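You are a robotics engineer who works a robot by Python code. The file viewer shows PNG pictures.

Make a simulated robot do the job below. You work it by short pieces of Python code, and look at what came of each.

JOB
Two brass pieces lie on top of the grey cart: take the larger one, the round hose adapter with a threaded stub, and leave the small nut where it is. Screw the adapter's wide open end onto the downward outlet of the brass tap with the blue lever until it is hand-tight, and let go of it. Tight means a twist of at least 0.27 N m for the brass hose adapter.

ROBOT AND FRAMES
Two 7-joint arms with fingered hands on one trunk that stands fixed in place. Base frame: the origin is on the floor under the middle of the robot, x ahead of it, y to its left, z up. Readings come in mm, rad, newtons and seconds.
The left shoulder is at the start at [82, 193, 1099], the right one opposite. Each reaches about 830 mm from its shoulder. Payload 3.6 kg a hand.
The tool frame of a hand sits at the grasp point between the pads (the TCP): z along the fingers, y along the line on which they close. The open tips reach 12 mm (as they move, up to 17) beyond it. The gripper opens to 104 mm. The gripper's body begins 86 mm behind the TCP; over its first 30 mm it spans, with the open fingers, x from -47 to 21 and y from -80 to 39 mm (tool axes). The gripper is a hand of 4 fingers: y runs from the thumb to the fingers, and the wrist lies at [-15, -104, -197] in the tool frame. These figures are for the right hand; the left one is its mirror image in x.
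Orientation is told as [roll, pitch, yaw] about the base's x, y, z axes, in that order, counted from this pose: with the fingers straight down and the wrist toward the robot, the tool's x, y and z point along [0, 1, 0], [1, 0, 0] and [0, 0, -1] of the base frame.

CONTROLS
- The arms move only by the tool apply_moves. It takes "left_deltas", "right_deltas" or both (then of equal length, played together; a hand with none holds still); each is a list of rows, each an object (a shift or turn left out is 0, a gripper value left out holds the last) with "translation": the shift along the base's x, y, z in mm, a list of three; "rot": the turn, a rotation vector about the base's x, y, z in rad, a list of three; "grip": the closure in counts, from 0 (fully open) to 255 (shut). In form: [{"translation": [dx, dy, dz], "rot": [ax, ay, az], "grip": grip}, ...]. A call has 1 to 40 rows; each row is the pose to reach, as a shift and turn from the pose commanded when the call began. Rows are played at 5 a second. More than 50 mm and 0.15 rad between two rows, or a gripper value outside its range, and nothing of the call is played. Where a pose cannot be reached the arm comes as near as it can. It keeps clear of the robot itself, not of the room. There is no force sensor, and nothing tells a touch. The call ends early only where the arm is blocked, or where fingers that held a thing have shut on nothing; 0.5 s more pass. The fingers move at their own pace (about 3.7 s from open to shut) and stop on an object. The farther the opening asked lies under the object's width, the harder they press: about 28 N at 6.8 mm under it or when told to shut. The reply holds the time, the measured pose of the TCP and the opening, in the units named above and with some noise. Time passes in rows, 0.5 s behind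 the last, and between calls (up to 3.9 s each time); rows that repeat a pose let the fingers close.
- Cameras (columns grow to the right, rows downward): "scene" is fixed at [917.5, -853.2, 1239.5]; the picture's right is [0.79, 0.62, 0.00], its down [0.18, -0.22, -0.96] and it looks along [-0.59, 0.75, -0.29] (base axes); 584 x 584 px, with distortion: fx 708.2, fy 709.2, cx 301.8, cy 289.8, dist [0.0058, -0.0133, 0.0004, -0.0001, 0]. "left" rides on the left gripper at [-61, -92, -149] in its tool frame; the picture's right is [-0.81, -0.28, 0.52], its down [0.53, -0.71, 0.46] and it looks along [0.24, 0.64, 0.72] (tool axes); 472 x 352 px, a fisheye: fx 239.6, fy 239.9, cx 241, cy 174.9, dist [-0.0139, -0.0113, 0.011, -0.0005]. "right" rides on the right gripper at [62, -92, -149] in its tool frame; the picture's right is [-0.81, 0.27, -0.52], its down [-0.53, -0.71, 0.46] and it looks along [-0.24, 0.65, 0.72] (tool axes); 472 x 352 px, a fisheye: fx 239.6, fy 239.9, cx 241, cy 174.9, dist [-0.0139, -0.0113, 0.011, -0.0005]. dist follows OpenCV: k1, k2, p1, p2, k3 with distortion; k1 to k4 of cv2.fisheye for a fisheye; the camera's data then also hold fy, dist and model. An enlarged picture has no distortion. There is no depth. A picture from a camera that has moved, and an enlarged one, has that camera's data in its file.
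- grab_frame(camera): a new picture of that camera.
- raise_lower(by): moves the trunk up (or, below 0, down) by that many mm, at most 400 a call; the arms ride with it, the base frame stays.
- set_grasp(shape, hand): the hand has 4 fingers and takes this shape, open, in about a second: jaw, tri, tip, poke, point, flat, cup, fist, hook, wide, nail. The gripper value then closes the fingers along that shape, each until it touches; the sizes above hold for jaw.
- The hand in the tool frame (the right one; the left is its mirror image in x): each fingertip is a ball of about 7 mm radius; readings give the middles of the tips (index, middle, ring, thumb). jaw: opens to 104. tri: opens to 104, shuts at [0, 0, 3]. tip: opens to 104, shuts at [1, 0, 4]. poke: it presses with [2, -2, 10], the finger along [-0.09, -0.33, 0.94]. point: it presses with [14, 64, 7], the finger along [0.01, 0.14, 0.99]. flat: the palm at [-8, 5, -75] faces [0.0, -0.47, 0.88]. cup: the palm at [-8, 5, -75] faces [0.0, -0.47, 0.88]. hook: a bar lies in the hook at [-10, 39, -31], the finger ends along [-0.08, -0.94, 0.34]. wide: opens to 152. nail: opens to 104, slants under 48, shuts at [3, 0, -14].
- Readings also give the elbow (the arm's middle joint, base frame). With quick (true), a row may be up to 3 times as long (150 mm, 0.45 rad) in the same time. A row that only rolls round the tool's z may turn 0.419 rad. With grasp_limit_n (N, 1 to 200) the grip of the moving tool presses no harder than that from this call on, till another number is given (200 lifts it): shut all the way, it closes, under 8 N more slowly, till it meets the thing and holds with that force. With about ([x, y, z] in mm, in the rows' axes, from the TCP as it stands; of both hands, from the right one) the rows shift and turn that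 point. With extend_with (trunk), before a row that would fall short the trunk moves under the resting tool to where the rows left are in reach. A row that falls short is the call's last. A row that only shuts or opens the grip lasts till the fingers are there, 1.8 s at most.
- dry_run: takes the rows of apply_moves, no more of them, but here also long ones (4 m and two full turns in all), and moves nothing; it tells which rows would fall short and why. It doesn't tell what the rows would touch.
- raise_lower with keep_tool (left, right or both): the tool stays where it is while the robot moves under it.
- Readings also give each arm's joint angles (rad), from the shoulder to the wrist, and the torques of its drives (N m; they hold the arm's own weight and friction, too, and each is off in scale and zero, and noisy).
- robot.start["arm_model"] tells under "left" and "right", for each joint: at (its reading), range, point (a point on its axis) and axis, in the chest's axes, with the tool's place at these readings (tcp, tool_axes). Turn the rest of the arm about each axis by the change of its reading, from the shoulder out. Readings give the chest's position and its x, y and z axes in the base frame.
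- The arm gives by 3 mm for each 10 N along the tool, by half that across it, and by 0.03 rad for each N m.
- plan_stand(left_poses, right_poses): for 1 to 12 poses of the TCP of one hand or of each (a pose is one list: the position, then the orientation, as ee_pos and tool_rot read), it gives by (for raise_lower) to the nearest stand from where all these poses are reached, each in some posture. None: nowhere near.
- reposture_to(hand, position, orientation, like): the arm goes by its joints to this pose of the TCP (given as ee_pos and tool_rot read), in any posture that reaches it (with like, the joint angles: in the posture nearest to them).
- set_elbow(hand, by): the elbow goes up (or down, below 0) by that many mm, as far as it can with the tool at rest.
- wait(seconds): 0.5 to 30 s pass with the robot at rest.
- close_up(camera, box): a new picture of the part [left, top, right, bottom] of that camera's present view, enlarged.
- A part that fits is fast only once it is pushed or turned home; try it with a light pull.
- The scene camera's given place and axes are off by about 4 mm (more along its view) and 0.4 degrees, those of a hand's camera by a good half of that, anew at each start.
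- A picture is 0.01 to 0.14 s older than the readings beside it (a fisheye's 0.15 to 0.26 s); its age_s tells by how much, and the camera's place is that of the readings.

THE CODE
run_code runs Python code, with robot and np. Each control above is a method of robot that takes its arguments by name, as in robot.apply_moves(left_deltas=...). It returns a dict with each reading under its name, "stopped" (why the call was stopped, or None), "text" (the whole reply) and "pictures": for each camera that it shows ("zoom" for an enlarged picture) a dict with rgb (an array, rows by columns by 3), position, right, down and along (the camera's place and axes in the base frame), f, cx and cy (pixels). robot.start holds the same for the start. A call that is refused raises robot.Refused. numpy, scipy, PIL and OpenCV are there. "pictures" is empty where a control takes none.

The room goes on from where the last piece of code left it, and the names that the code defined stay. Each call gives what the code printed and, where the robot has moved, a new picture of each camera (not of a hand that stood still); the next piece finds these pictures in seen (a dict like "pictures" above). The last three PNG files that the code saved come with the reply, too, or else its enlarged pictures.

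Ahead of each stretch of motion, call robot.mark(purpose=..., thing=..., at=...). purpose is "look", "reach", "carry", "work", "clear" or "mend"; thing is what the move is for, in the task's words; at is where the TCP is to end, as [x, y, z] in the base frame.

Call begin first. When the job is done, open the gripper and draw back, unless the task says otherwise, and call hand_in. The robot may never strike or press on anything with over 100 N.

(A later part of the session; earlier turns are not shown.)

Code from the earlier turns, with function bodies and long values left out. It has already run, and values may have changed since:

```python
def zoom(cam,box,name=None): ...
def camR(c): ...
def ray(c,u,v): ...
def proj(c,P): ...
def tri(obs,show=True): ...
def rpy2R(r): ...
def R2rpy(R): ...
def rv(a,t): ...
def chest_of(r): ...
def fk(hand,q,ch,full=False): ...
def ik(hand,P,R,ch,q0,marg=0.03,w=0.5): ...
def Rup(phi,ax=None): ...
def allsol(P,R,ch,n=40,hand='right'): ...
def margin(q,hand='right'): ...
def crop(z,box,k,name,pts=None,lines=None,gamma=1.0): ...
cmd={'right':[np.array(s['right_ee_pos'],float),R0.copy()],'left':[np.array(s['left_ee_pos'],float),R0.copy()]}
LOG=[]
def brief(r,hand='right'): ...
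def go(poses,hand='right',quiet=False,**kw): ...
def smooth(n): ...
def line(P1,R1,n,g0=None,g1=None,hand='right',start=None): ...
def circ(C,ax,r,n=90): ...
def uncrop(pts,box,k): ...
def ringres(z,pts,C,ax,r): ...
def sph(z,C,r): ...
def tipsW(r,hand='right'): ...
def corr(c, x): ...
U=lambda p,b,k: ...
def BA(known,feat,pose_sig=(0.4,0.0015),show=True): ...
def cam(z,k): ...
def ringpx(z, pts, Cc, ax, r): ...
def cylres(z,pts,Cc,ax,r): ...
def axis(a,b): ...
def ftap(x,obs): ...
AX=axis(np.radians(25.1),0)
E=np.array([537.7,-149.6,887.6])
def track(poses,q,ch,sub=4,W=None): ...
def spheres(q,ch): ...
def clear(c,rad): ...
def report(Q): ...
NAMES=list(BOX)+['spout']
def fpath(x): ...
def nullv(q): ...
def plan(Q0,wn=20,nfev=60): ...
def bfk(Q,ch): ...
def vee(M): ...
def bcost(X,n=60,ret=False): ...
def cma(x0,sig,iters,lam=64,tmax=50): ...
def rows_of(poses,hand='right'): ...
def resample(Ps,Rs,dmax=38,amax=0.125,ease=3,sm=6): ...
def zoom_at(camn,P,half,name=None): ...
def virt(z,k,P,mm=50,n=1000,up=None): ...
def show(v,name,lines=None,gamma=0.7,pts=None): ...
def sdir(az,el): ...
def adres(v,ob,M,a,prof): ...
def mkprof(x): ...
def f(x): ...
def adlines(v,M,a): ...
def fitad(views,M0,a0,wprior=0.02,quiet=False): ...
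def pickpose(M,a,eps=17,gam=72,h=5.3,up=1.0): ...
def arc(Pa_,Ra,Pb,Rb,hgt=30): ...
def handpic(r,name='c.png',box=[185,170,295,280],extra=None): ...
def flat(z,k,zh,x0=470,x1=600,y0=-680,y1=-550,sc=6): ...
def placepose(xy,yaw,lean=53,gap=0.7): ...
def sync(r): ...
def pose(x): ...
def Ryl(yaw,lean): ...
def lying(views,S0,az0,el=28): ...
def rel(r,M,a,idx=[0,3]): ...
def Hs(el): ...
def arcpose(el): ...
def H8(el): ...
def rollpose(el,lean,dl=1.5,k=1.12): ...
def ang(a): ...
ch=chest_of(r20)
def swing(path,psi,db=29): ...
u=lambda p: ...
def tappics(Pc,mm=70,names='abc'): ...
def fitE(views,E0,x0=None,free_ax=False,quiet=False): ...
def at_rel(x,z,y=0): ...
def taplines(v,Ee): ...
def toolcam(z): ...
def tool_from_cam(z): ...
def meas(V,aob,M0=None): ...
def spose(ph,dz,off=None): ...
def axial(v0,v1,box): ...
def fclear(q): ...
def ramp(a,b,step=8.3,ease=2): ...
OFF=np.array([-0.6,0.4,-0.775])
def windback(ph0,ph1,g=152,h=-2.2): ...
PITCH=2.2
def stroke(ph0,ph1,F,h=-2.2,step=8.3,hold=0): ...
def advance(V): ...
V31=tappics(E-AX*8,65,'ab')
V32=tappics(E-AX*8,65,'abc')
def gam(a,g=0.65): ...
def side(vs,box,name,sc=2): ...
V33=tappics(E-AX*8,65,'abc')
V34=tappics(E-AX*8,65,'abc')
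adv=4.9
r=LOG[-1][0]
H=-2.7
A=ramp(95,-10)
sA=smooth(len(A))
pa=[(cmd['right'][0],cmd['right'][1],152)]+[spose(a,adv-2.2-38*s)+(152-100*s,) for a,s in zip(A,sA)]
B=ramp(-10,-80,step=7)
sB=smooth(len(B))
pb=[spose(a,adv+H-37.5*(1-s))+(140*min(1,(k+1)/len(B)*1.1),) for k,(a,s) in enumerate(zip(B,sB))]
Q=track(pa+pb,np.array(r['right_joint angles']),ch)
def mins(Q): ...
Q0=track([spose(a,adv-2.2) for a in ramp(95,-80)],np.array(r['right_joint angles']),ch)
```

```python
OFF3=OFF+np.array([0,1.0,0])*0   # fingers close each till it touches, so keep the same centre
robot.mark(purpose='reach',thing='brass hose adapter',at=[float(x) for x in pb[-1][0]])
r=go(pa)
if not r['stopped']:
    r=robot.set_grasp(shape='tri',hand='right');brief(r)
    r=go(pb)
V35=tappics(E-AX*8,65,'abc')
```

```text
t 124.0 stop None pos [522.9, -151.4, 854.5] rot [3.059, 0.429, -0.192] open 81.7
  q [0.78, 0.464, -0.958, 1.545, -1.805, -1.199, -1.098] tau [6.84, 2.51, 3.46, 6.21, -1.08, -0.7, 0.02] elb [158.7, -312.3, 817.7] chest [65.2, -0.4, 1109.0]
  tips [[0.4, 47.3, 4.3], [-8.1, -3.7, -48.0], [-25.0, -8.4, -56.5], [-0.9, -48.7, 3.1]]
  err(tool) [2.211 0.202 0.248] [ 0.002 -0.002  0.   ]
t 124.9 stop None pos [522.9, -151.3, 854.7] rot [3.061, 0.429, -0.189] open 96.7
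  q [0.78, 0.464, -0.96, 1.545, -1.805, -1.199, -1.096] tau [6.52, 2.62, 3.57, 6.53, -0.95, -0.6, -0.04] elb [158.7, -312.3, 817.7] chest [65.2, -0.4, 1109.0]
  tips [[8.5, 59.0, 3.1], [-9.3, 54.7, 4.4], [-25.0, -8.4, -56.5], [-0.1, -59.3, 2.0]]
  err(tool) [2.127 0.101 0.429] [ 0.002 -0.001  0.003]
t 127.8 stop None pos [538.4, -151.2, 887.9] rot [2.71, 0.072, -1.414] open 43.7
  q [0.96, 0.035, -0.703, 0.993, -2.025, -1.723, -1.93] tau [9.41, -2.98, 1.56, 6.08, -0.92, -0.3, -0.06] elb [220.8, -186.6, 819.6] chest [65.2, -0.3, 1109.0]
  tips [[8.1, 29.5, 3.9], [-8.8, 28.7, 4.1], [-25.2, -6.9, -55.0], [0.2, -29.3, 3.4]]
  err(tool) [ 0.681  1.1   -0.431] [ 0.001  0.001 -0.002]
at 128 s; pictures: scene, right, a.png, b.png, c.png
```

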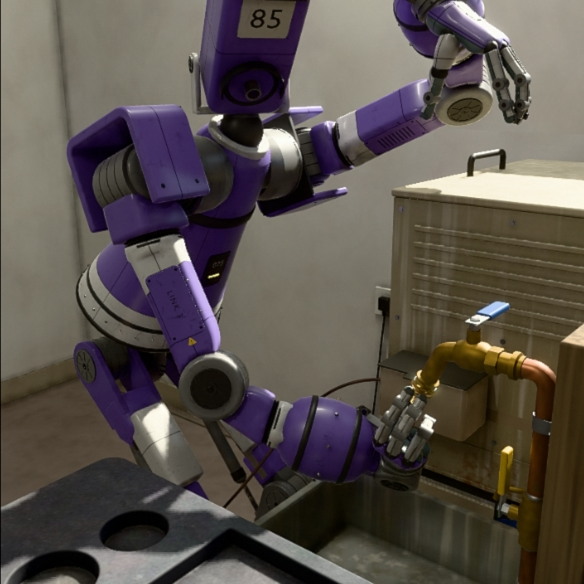

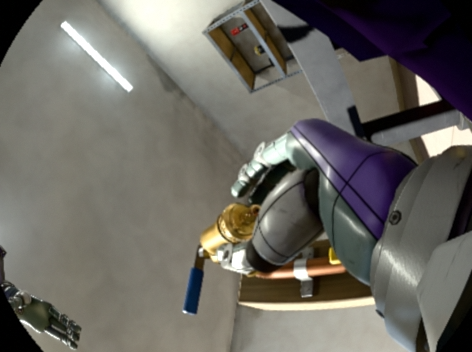

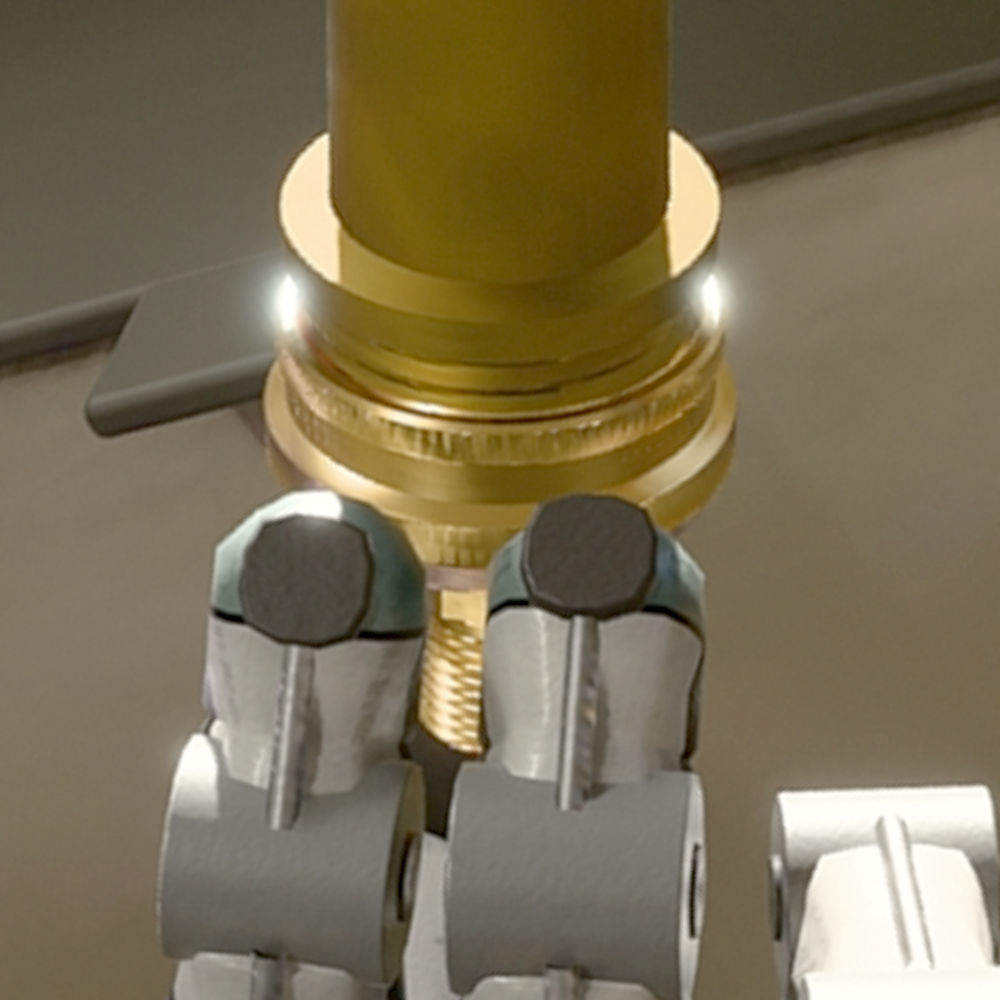

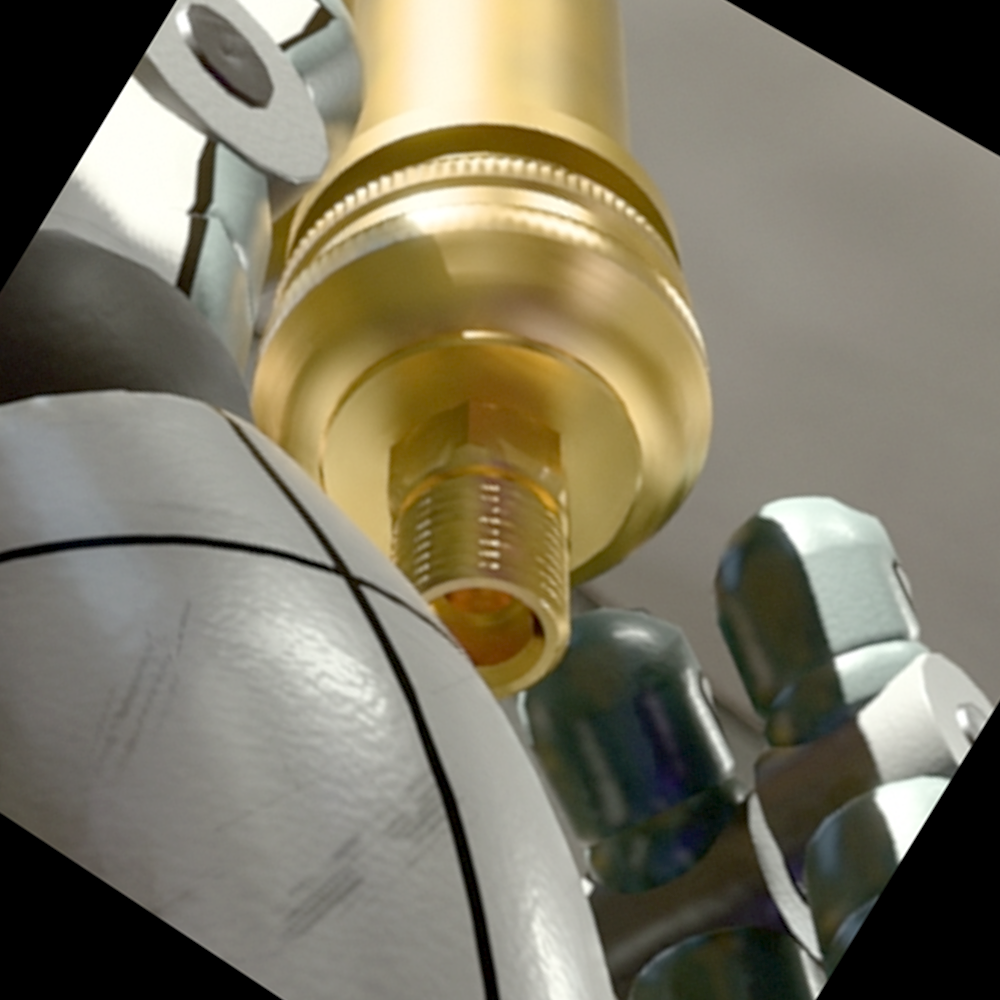

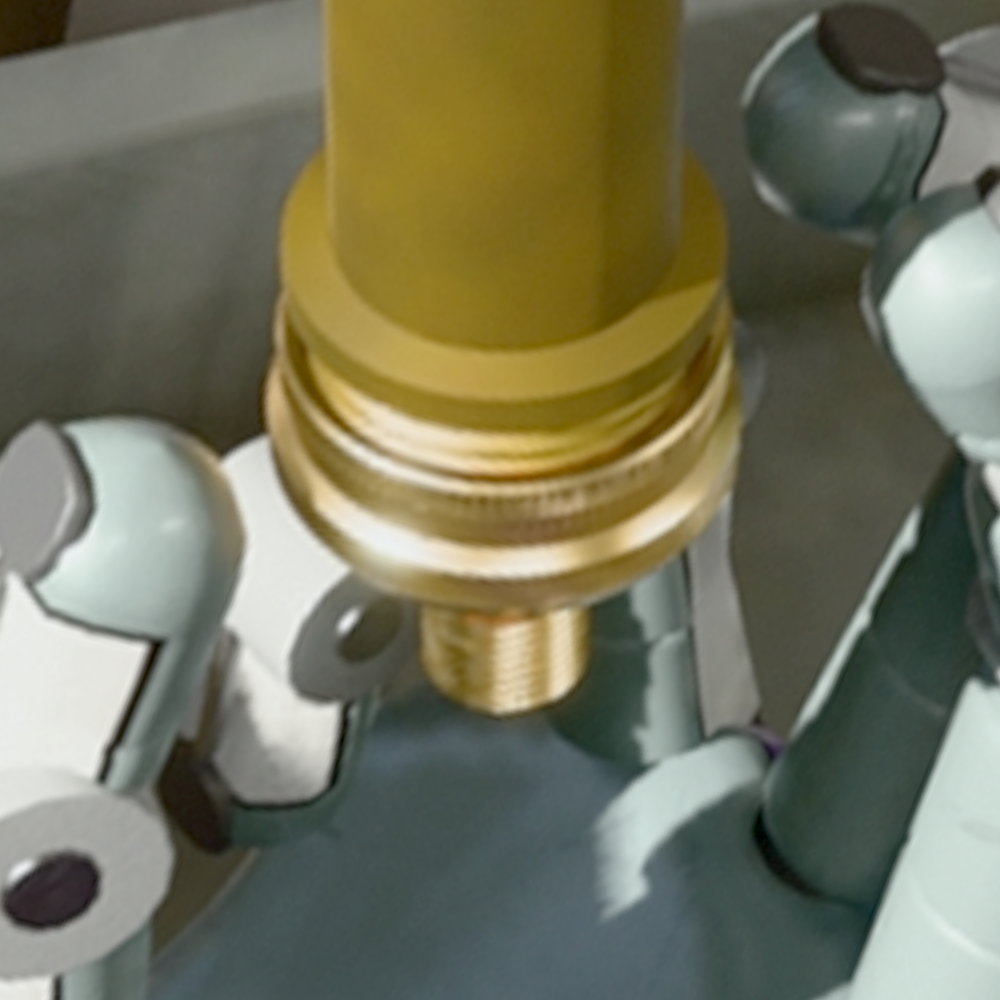

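```python
def turn(ph0,ph1,F,ph_start,close=False,step=8.3):
    P,R=cmd['right'];robot.mark(purpose='work',thing='brass hose adapter',at=[float(x) for x in spose(ph1,adv+H)[0]])
    r=go([(P,R,255)]*int(close)+[spose(a,adv+H+PITCH*(a-ph_start)/360) for a in ramp(ph0,ph1,step)],grasp_limit_n=F)
    if r['stopped']: sync(r)
    return r
r=turn(-80,5,18,-80,close=True)
V36=tappics(E-AX*8,65,'abc')
if not r['stopped'] and abs(r['right_joint torques'][6])<0.15:
    r=turn(5,95,18,-80)
    V37=tappics(E-AX*8,65,'abc')
```

```text
t 132.2 stop None pos [538.3, -150.5, 889.2] rot [-3.103, 0.438, 0.1] open 20.3
  q [0.822, 0.583, -0.958, 1.682, -1.77, -1.031, -0.909] tau [6.07, 3.61, 2.48, 5.85, -0.85, 0.06, -0.02] elb [164.6, -343.9, 837.0] chest [64.9, -0.5, 1109.1]
  tips [[9.6, 16.2, 4.0], [-8.6, 17.6, 4.0], [-25.3, -3.9, -66.2], [0.8, -19.6, 3.6]]
  err(tool) [ 1.348 -0.928  0.184] [-0.002 -0.004  0.003]
t 135.3 stop None pos [542.1, -149.0, 887.5] rot [-2.7, -0.033, 1.649] open 20.7
  q [1.257, 0.656, -1.417, 1.138, -2.429, -1.541, 1.096] tau [8.57, 4.93, 4.09, 4.53, -1.25, -3.67, -0.26] elb [250.6, -362.2, 895.0] chest [66.2, -0.8, 1109.3]
  tips [[8.0, 13.9, 2.7], [-10.5, 17.3, 2.3], [-25.3, -3.9, -66.2], [8.4, -15.5, 2.6]]
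  err(tool) [ 4.349 -0.016 -0.293] [-0.003  0.005 -0.002]
at 135 s; pictures: scene, right, a.png, b.png, c.png
```

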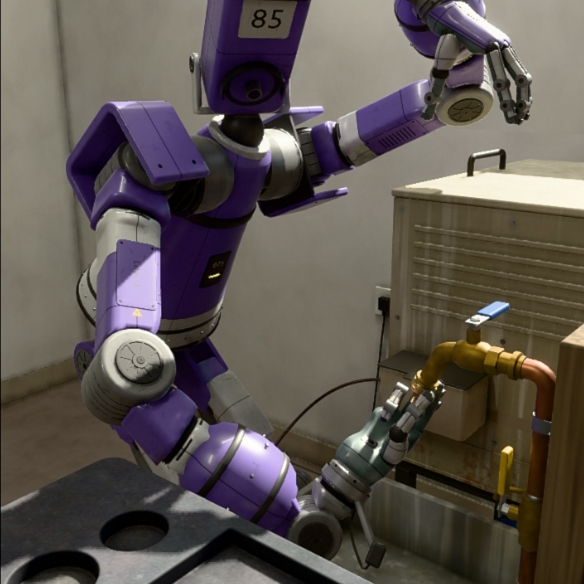

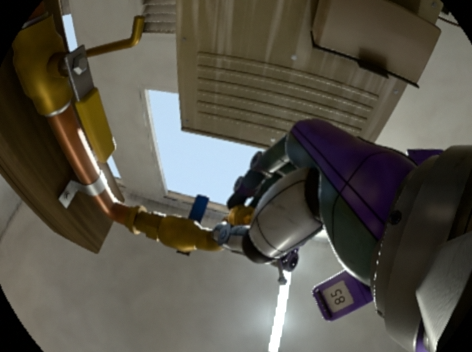

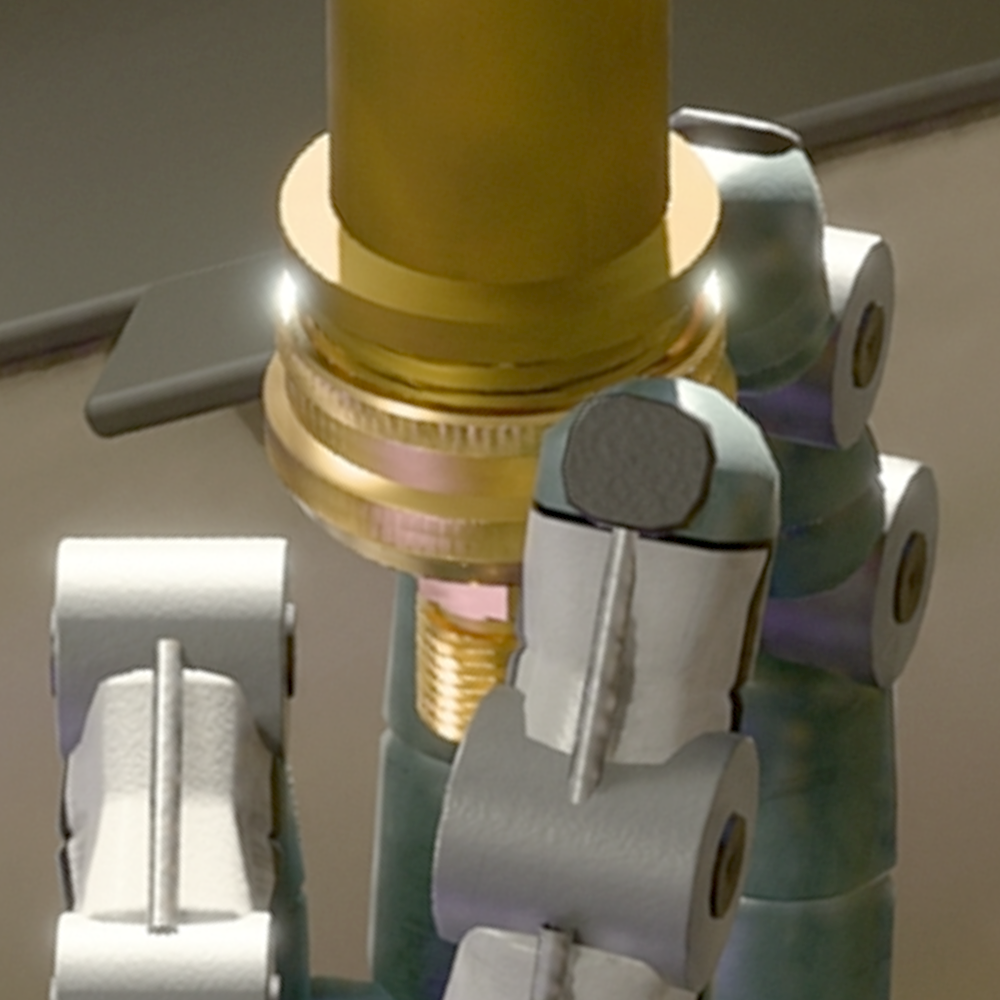

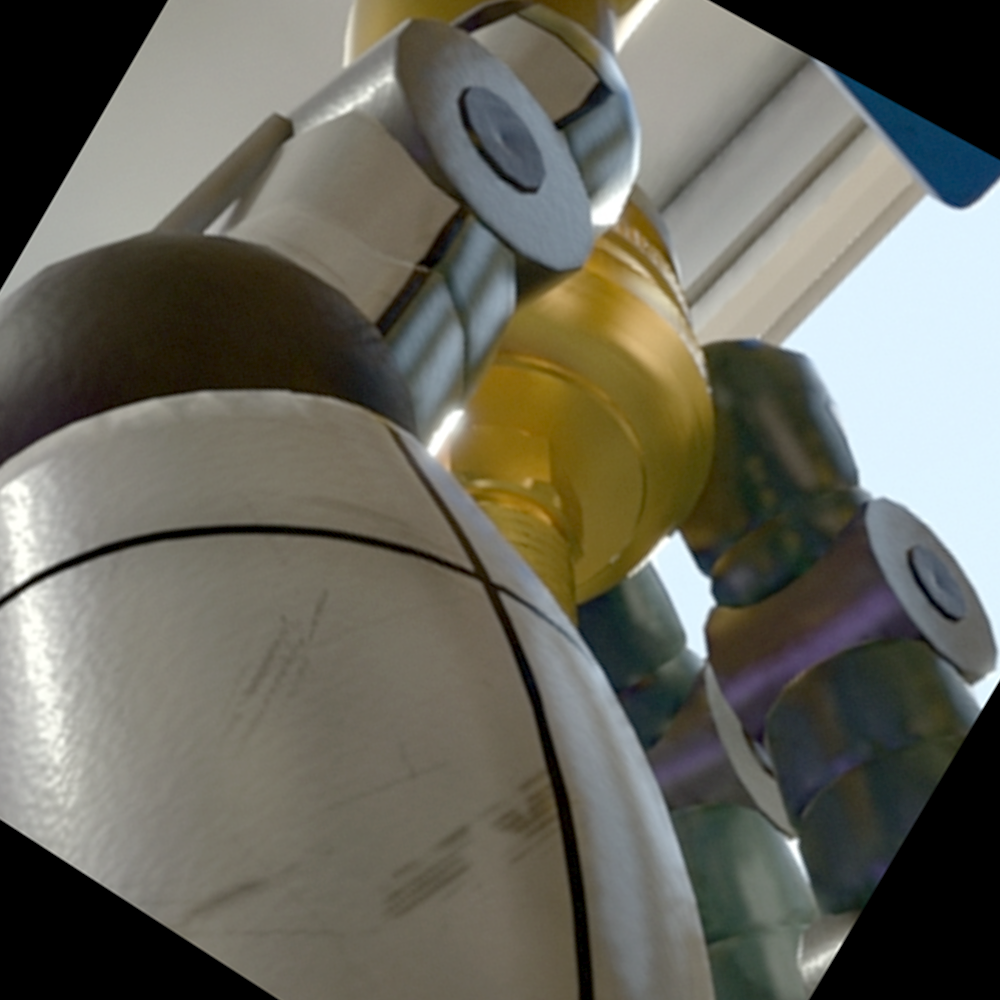

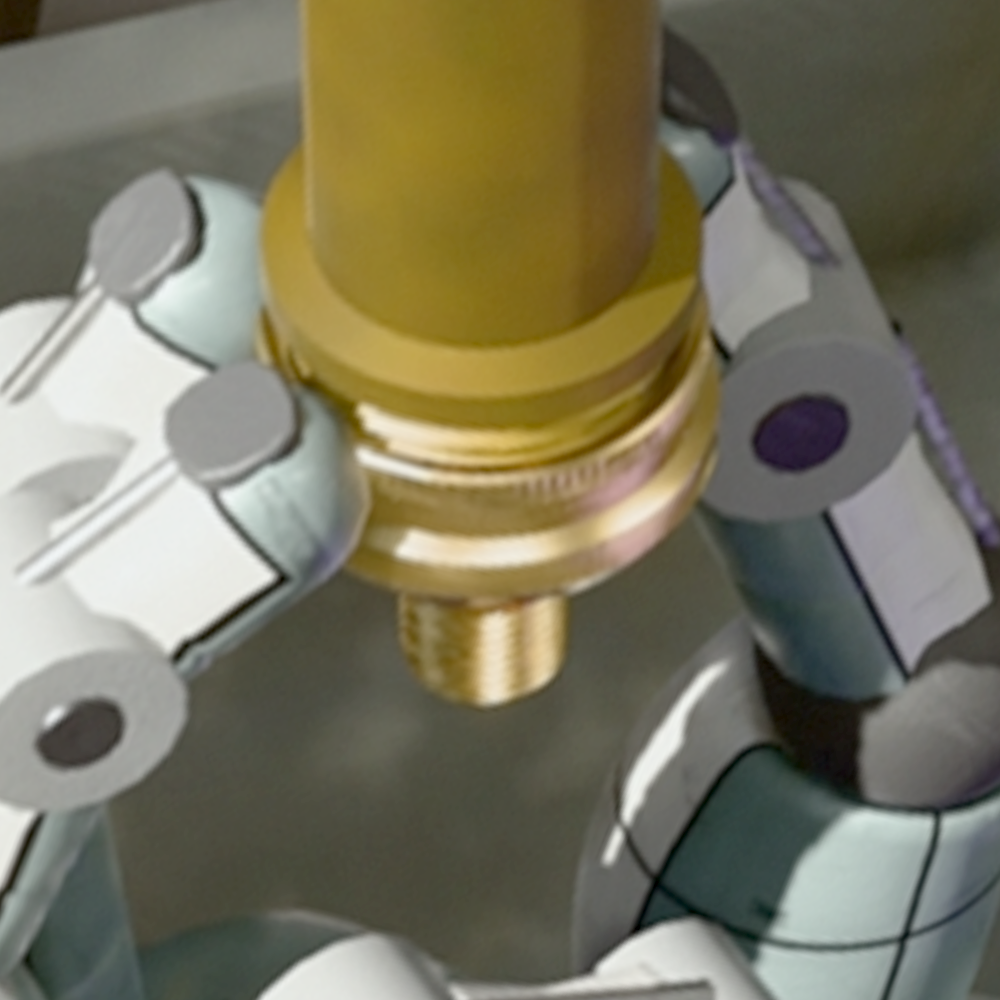

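```python
side([V35[0],V36[0],V37[0]],(250,230,760,780),'a.png',sc=1.25)
side([V35[1],V36[1],V37[1]],(330,300,680,720),'b.png',sc=1.8)
print(axial(V35[0],V36[0],(265,380,340,460)),axial(V35[0],V37[0],(265,380,340,460)),axial(V35[0],V37[0],(340,425,520,490)))
def chest(r):
    return ch
def wrench(r,tau0,Pc=None,sig=np.array([.35,.3,.2,.3,.08,.12,.04])):
    q=np.array(r['right_joint angles']);P,R,pts,axs=fk('right',q,ch,True)
    Pc=P if Pc is None else Pc
    J=np.array([np.r_[np.cross(a,Pc-p)/1000,a] for p,a in zip(pts,axs)])
    J=J@np.kron(np.eye(2),R)   # wrench in tool axes
    d=np.array(r['right_joint torques'])-tau0
    pr=np.array([30,30,30,.15,.15,2.])
    A_=np.vstack([J/sig[:,None],np.diag(1/pr)]);b_=np.r_[d/sig,np.zeros(6)]
    w=np.linalg.lstsq(A_,b_,rcond=None)[0];C=np.linalg.inv(A_.T@A_)
    return w,np.sqrt(np.diag(C)),d-J@w,J
tau95=np.mean([[9.57,5.0,4.72,2.29,0.18,-1.08,0.0],[9.7,4.69,4.82,2.35,0.17,-1.03,0.04]],0)
w,s,res,J=wrench(r,tau95);print(w,s,res);print(J.round(3))
```

```text
(np.float64(0.84), np.float64(-0.23), 0.49) (np.float64(0.0), np.float64(0.7), 0.82) (np.float64(-0.26), np.float64(0.7), 0.91)
[-12.93   -0.749  -2.367   0.022  -0.017   0.219] [0.811 0.493 0.547 0.101 0.143 0.092] [ 0.023 -0.075 -0.018 -0.087  0.005 -0.019 -0.001]
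[[-0.007 -0.     0.505 -0.083 -0.996 -0.002]
 [ 0.001 -0.455 -0.02  -0.428  0.038 -0.903]
 [-0.004 -0.178  0.339  0.662 -0.667 -0.342]
 [-0.193  0.223  0.104  0.329 -0.151  0.932]
 [ 0.102 -0.179  0.087  0.889  0.383 -0.251]
 [ 0.196  0.082 -0.058 -0.457  0.71  -0.535]
 [ 0.035  0.012 -0.009 -0.     0.602  0.799]]
at 135 s; pictures: a.png, b.png
```

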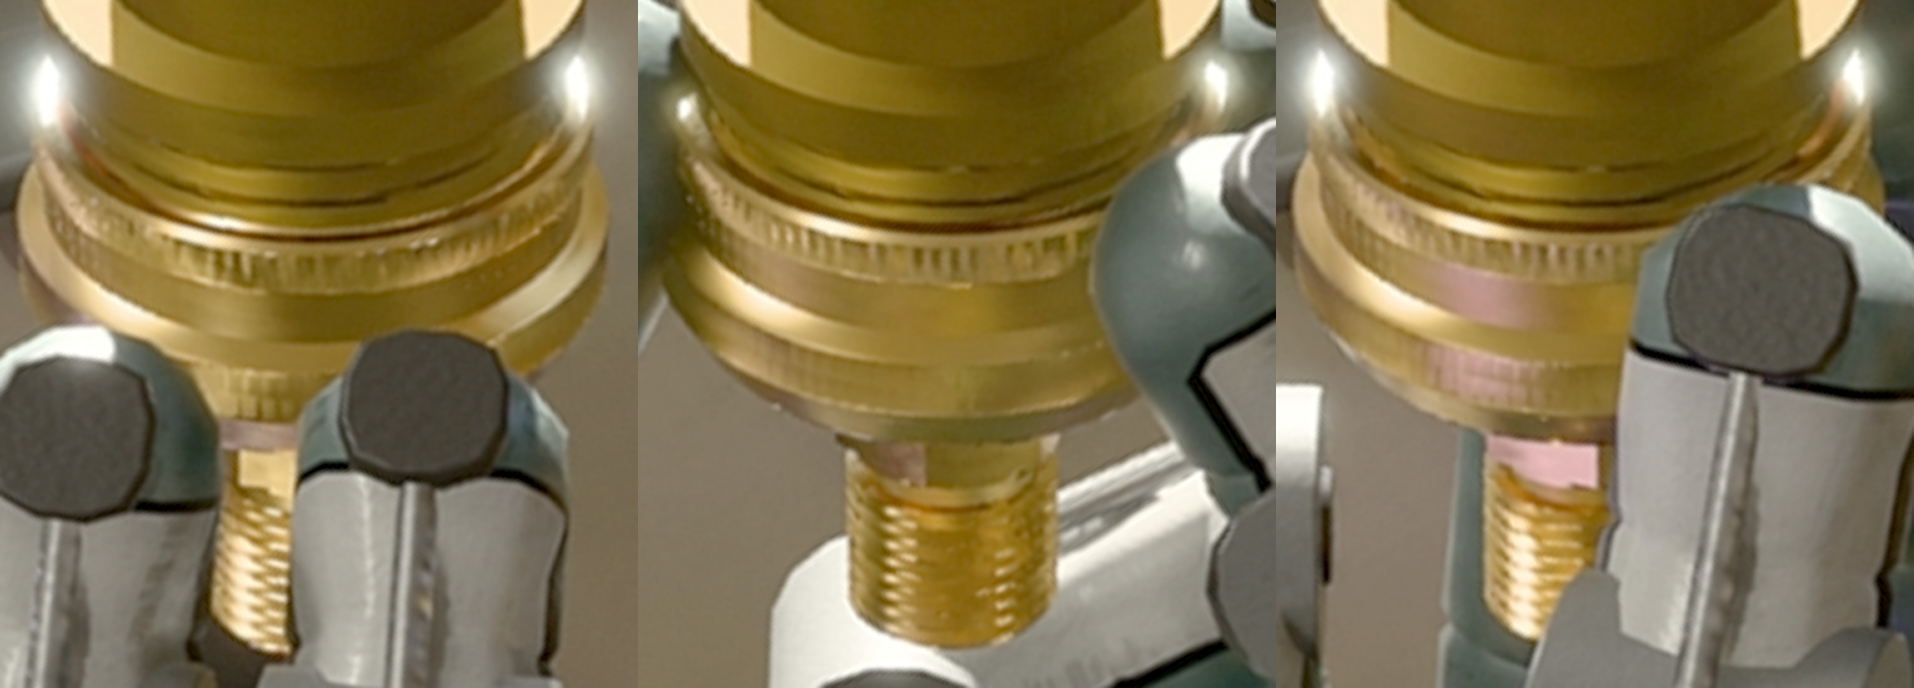

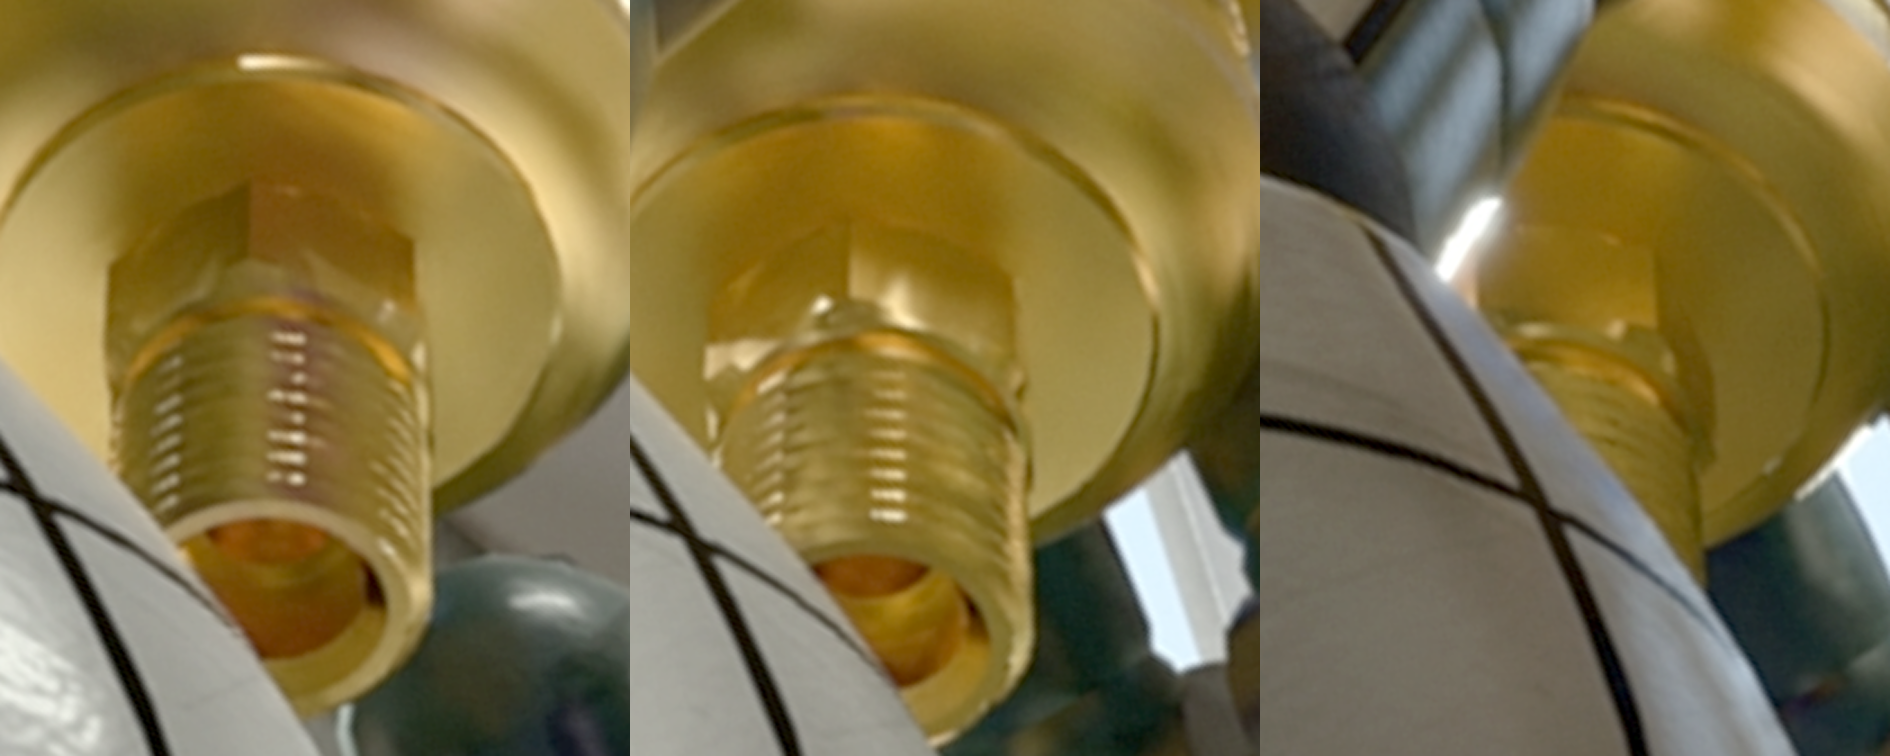

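```python
r37=r
d=robot.dry_run(right_deltas=[{'translation':[0,0,0]}]);print(list(d.keys()));print(d['text'])
print(r37['text'])
for k in (-5,-7,-9):
    rr=LOG[k][0];print(rr['time'],wrench(rr,tau95)[0])
```

```text
['stopped', 'text', 'every row is in reach', 'right fingertips at the last pose, as now bent (base frame)', 'pictures']
every row is in reach
right fingertips at the last pose, as now bent (base frame): [[545.0, -135.0, 889.0], [528.0, -134.0, 897.0], [487.0, -156.0, 840.0], [548.0, -165.0, 887.0]]
time: 135.3
left_ee_pos: [496.2, 15.6, 1197.0]
left_tool_rot: [0.0, 0.0, 0.002]
left_opening: 103.7
left_shape: jaw
left_fingertips: [[-6.2, 57.8, 3.6], [11.1, 58.7, 4.2], [27.7, 60.2, -0.2], [0.1, -58.9, 2.1]]
left_joint angles: [2.525, 0.304, -1.044, 1.607, 1.311, -2.012, 1.178]
left_joint torques: [13.73, 1.26, 5.07, -1.8, -0.64, 0.24, 0.07]
left_elbow: [361.3, 262.6, 1228.6]
right_ee_pos: [542.1, -149.0, 887.5]
right_tool_rot: [-2.7, -0.033, 1.649]
right_opening: 20.7
right_shape: tri
right_fingertips: [[8.0, 13.9, 2.7], [-10.5, 17.3, 2.3], [-25.3, -3.9, -66.2], [8.4, -15.5, 2.6]]
right_joint angles: [1.257, 0.656, -1.417, 1.138, -2.429, -1.541, 1.096]
right_joint torques: [8.57, 4.93, 4.09, 4.53, -1.25, -3.67, -0.26]
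right_elbow: [250.6, -362.2, 895.0]
right joints allow a turn about the tool's z of: [0.524, -3.491]
trunk travel left (down, up): [-330.0, 206.0]
chest position: [66.2, -0.8, 1109.3]
chest axes: [[0.8406, -0.0001, -0.5417], [0.0, 1.0, -0.0002], [0.5417, 0.0002, 0.8406]]
119.5 [-4.772  0.299 -2.978  0.104 -0.004  0.04 ]
107.0 [-1.436 -0.218 -0.841  0.083  0.031 -0.012]
94.4 [ 0.19   0.228  0.195  0.008 -0.005  0.019]
at 135 s; pictures: scene
```

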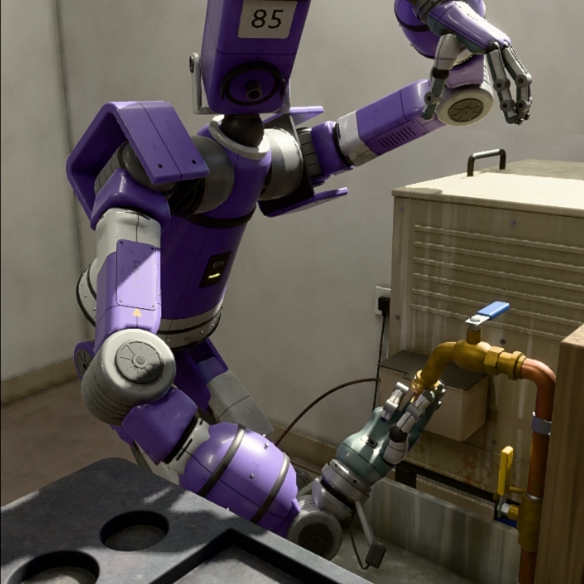

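```python
RW=[r37]
for i in range(3):
    rr=robot.wait(seconds=0.5);RW.append(rr);brief(rr);print('  W',wrench(rr,tau95)[0])
```

```text
t 135.8 stop None pos [542.1, -149.3, 887.4] rot [-2.7, -0.035, 1.651] open 20.0
  q [1.257, 0.656, -1.417, 1.134, -2.429, -1.545, 1.1] tau [8.54, 4.7, 3.99, 4.65, -1.31, -3.64, -0.3] elb [250.6, -362.2, 895.0] chest [66.1, -0.9, 1109.3]
  tips [[8.9, 12.6, 3.1], [-10.5, 17.3, 2.3], [-25.3, -3.9, -66.2], [7.9, -15.6, 2.3]]
  err(tool) [ 4.365 -0.319 -0.384] [-0.002  0.005  0.   ]
  W [-13.076  -0.169  -2.417   0.051  -0.012   0.164]
t 136.3 stop None pos [541.7, -149.3, 887.3] rot [-2.7, -0.035, 1.652] open 19.7
  q [1.257, 0.654, -1.417, 1.134, -2.431, -1.546, 1.101] tau [8.34, 4.76, 4.36, 4.96, -1.05, -3.36, -0.35] elb [250.6, -362.2, 895.0] chest [66.0, -0.9, 1109.3]
  tips [[8.9, 12.6, 3.1], [-8.1, 17.8, 2.5], [-25.3, -3.9, -66.2], [5.7, -17.8, 2.2]]
  err(tool) [ 4.046 -0.291 -0.644] [-0.003  0.005  0.001]
  W [-12.334   0.081  -1.784   0.149   0.071   0.01 ]
t 136.8 stop None pos [541.8, -149.3, 887.2] rot [-2.7, -0.038, 1.652] open 19.8
  q [1.257, 0.654, -1.417, 1.134, -2.429, -1.546, 1.103] tau [8.75, 4.63, 4.11, 4.69, -1.23, -3.34, -0.38] elb [250.6, -362.2, 895.0] chest [66.1, -0.9, 1109.3]
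  tips [[8.9, 12.6, 3.1], [-8.1, 17.8, 2.5], [-25.3, -3.9, -66.2], [4.4, -17.8, 3.0]]
  err(tool) [ 4.179 -0.302 -0.692] [0.    0.005 0.002]
  W [-12.26    0.477  -1.871   0.056   0.015   0.004]
at 137 s; pictures: scene
```

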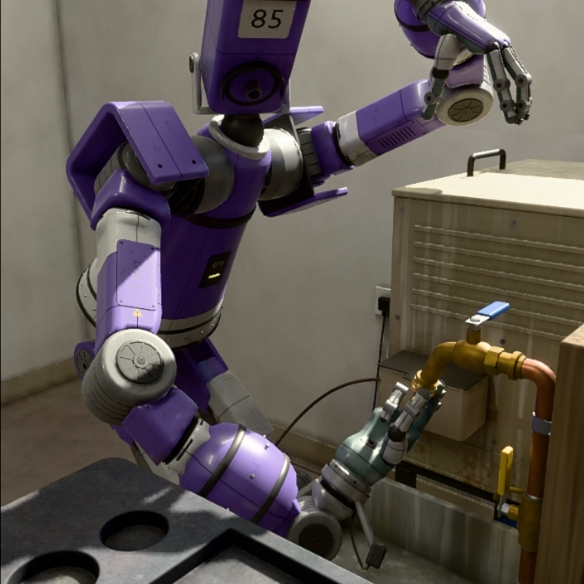

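```python
V38=tappics(E-AX*8,65,'abc')
side([V36[0],V37[0],V38[0]],(250,80,950,800),'a.png',sc=0.95)
side([V37[1],V38[1]],(150,0,950,800),'b.png',sc=1.2)
side([V36[2],V37[2],V38[2]],(0,0,1000,800),'c.png',sc=0.66)
```

```text
at 137 s; pictures: a.png, b.png, c.png
```

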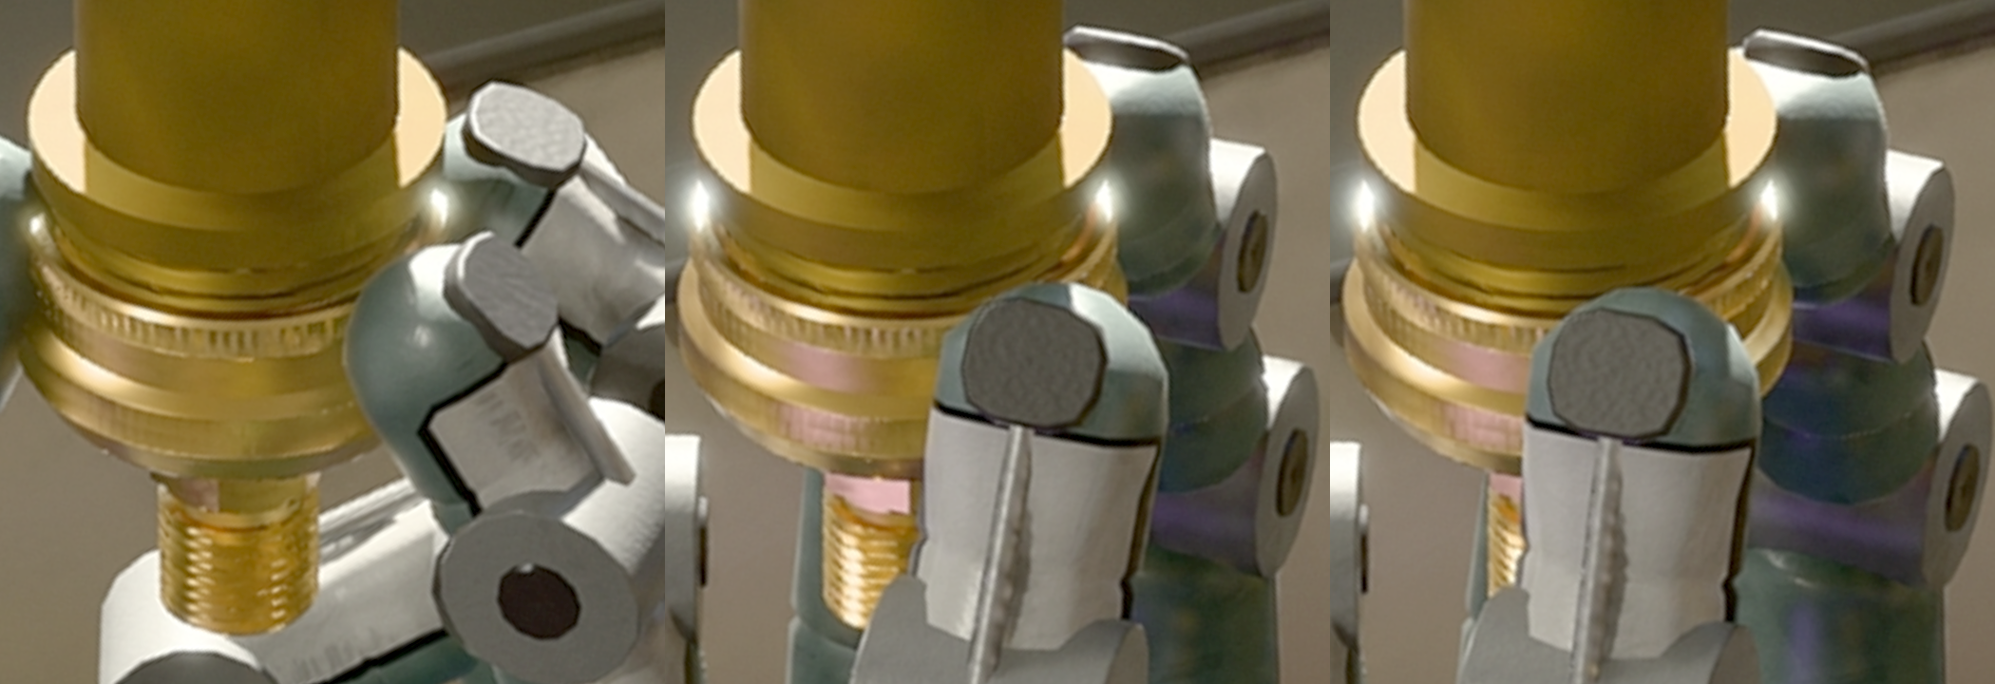

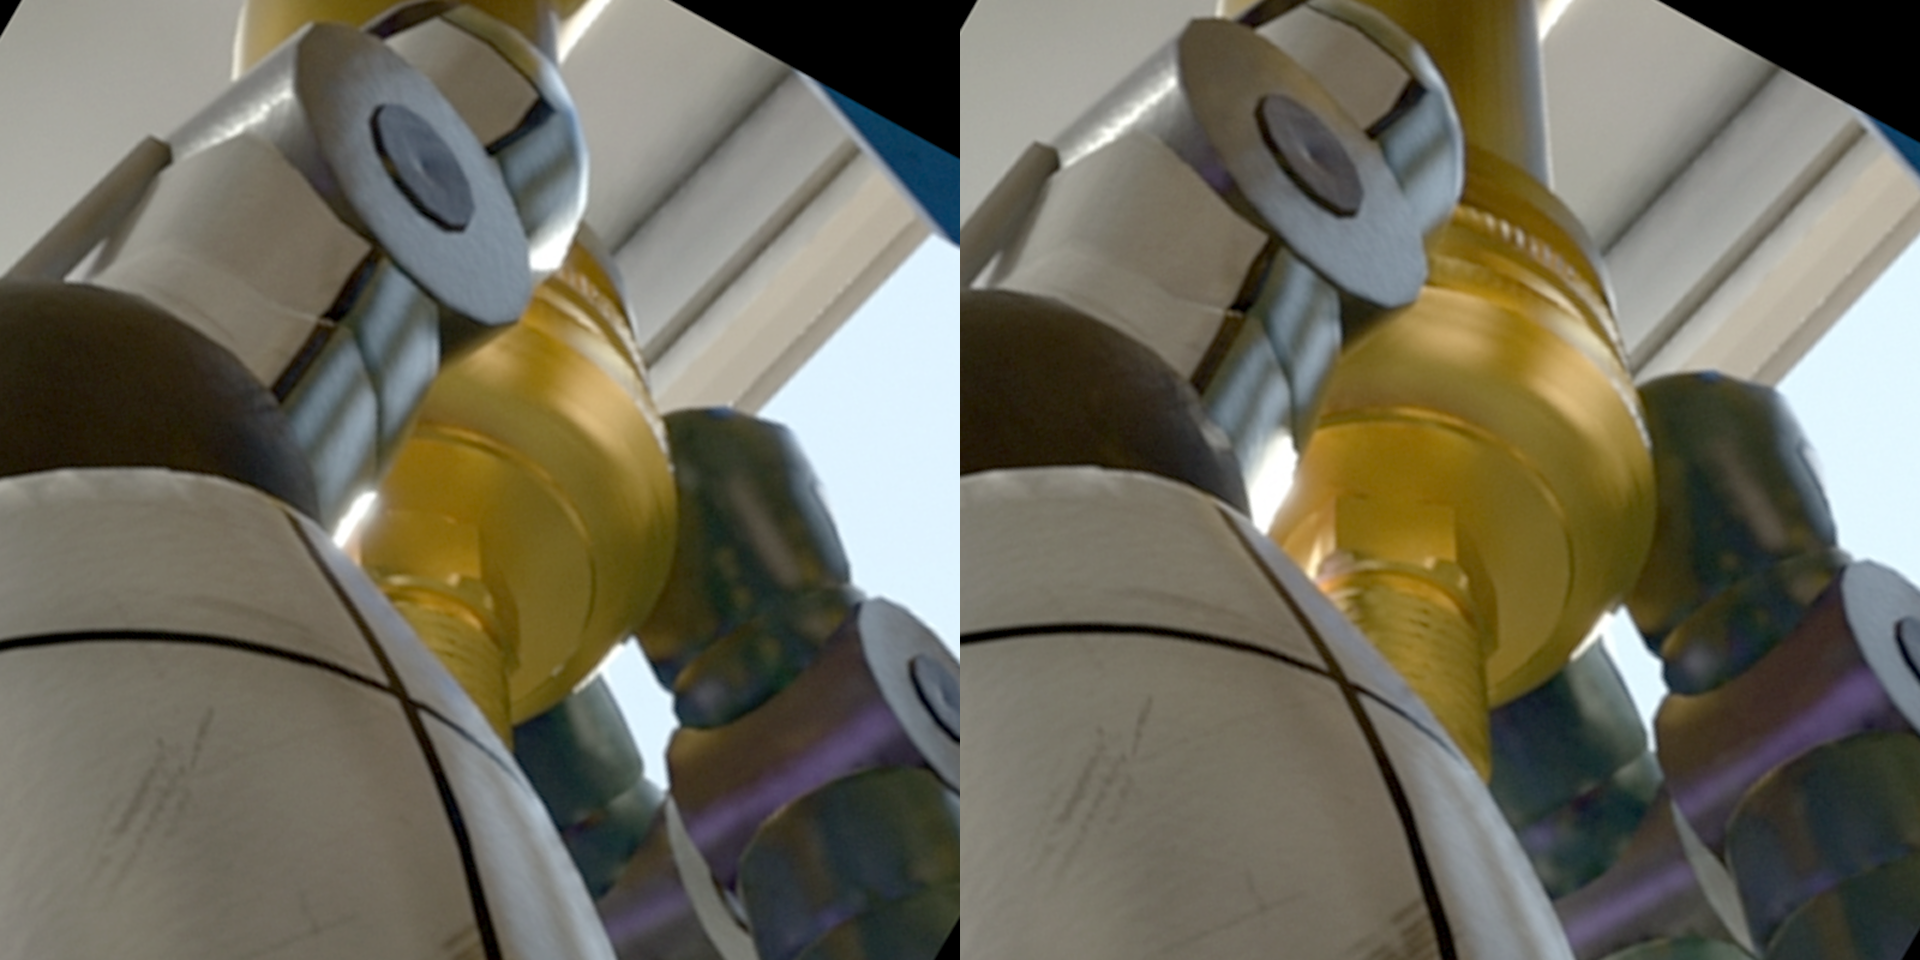

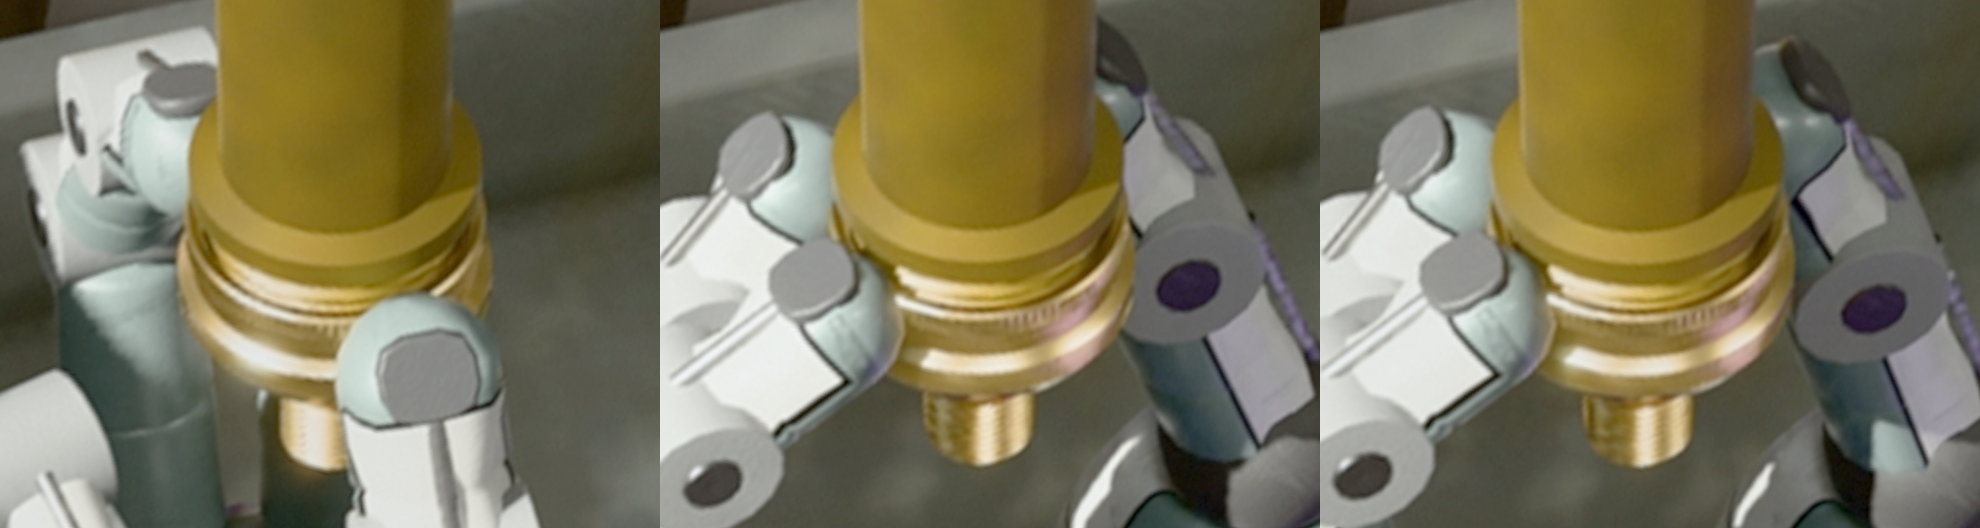

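```python
adv=5.55
r=windback(95,35,g=152,h=H)
V39=tappics(E-AX*8,65,'abc')
P,R=cmd['right'];robot.mark(purpose='work',thing='brass hose adapter',at=[float(x) for x in P])
r=go([(P,R,255)]+[(P,spose(a,0)[1]) for a in (50,65,80,95)],grasp_limit_n=200)
if r['stopped']: sync(r)
r40=r
print('W',wrench(r,tau95)[0])
V40=tappics(E-AX*8,65,'abc')
side([V39[0],V40[0]],(150,80,950,800),'a.png',sc=1.2)
side([V38[1],V39[1],V40[1]],(250,100,850,800),'b.png',sc=1.1)
side([V39[2],V40[2]],(0,0,1000,800),'c.png',sc=0.9)
```

```text
t 140.5 stop None pos [538.5, -150.5, 888.5] rot [-2.877, 0.356, 0.661] open 42.1
  q [0.944, 0.742, -1.119, 1.644, -1.979, -0.998, -0.216] tau [7.22, 4.92, 5.38, 5.72, -0.44, -0.96, -0.03] elb [184.4, -383.8, 873.0] chest [66.4, 0.9, 1109.1]
  tips [[8.7, 28.0, 3.9], [-9.0, 27.7, 3.1], [-25.1, -7.4, -55.7], [-0.5, -28.6, 3.2]]
  err(tool) [ 1.258 -0.84  -0.495] [-0.002  0.001  0.002]
t 142.9 stop None pos [531.7, -145.9, 895.7] rot [-2.715, -0.042, 1.662] open 10.2
  q [1.25, 0.668, -1.417, 1.171, -2.436, -1.546, 1.087] tau [7.44, 10.51, 5.63, -6.62, 5.28, 3.38, 0.55] elb [249.4, -365.0, 896.3] chest [62.3, 0.6, 1110.6]
  tips [[7.3, 15.1, 3.7], [-7.4, 5.4, 0.0], [-24.9, -4.7, -65.5], [-11.0, 0.4, -5.0]]
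  err(tool) [-8.875  3.876  3.14 ] [-0.001 -0.01   0.013]
W [ 27.068 -13.1    -4.347   0.225  -0.021  -0.359]
at 143 s; pictures: scene, right, left, a.png, b.png, c.png
```

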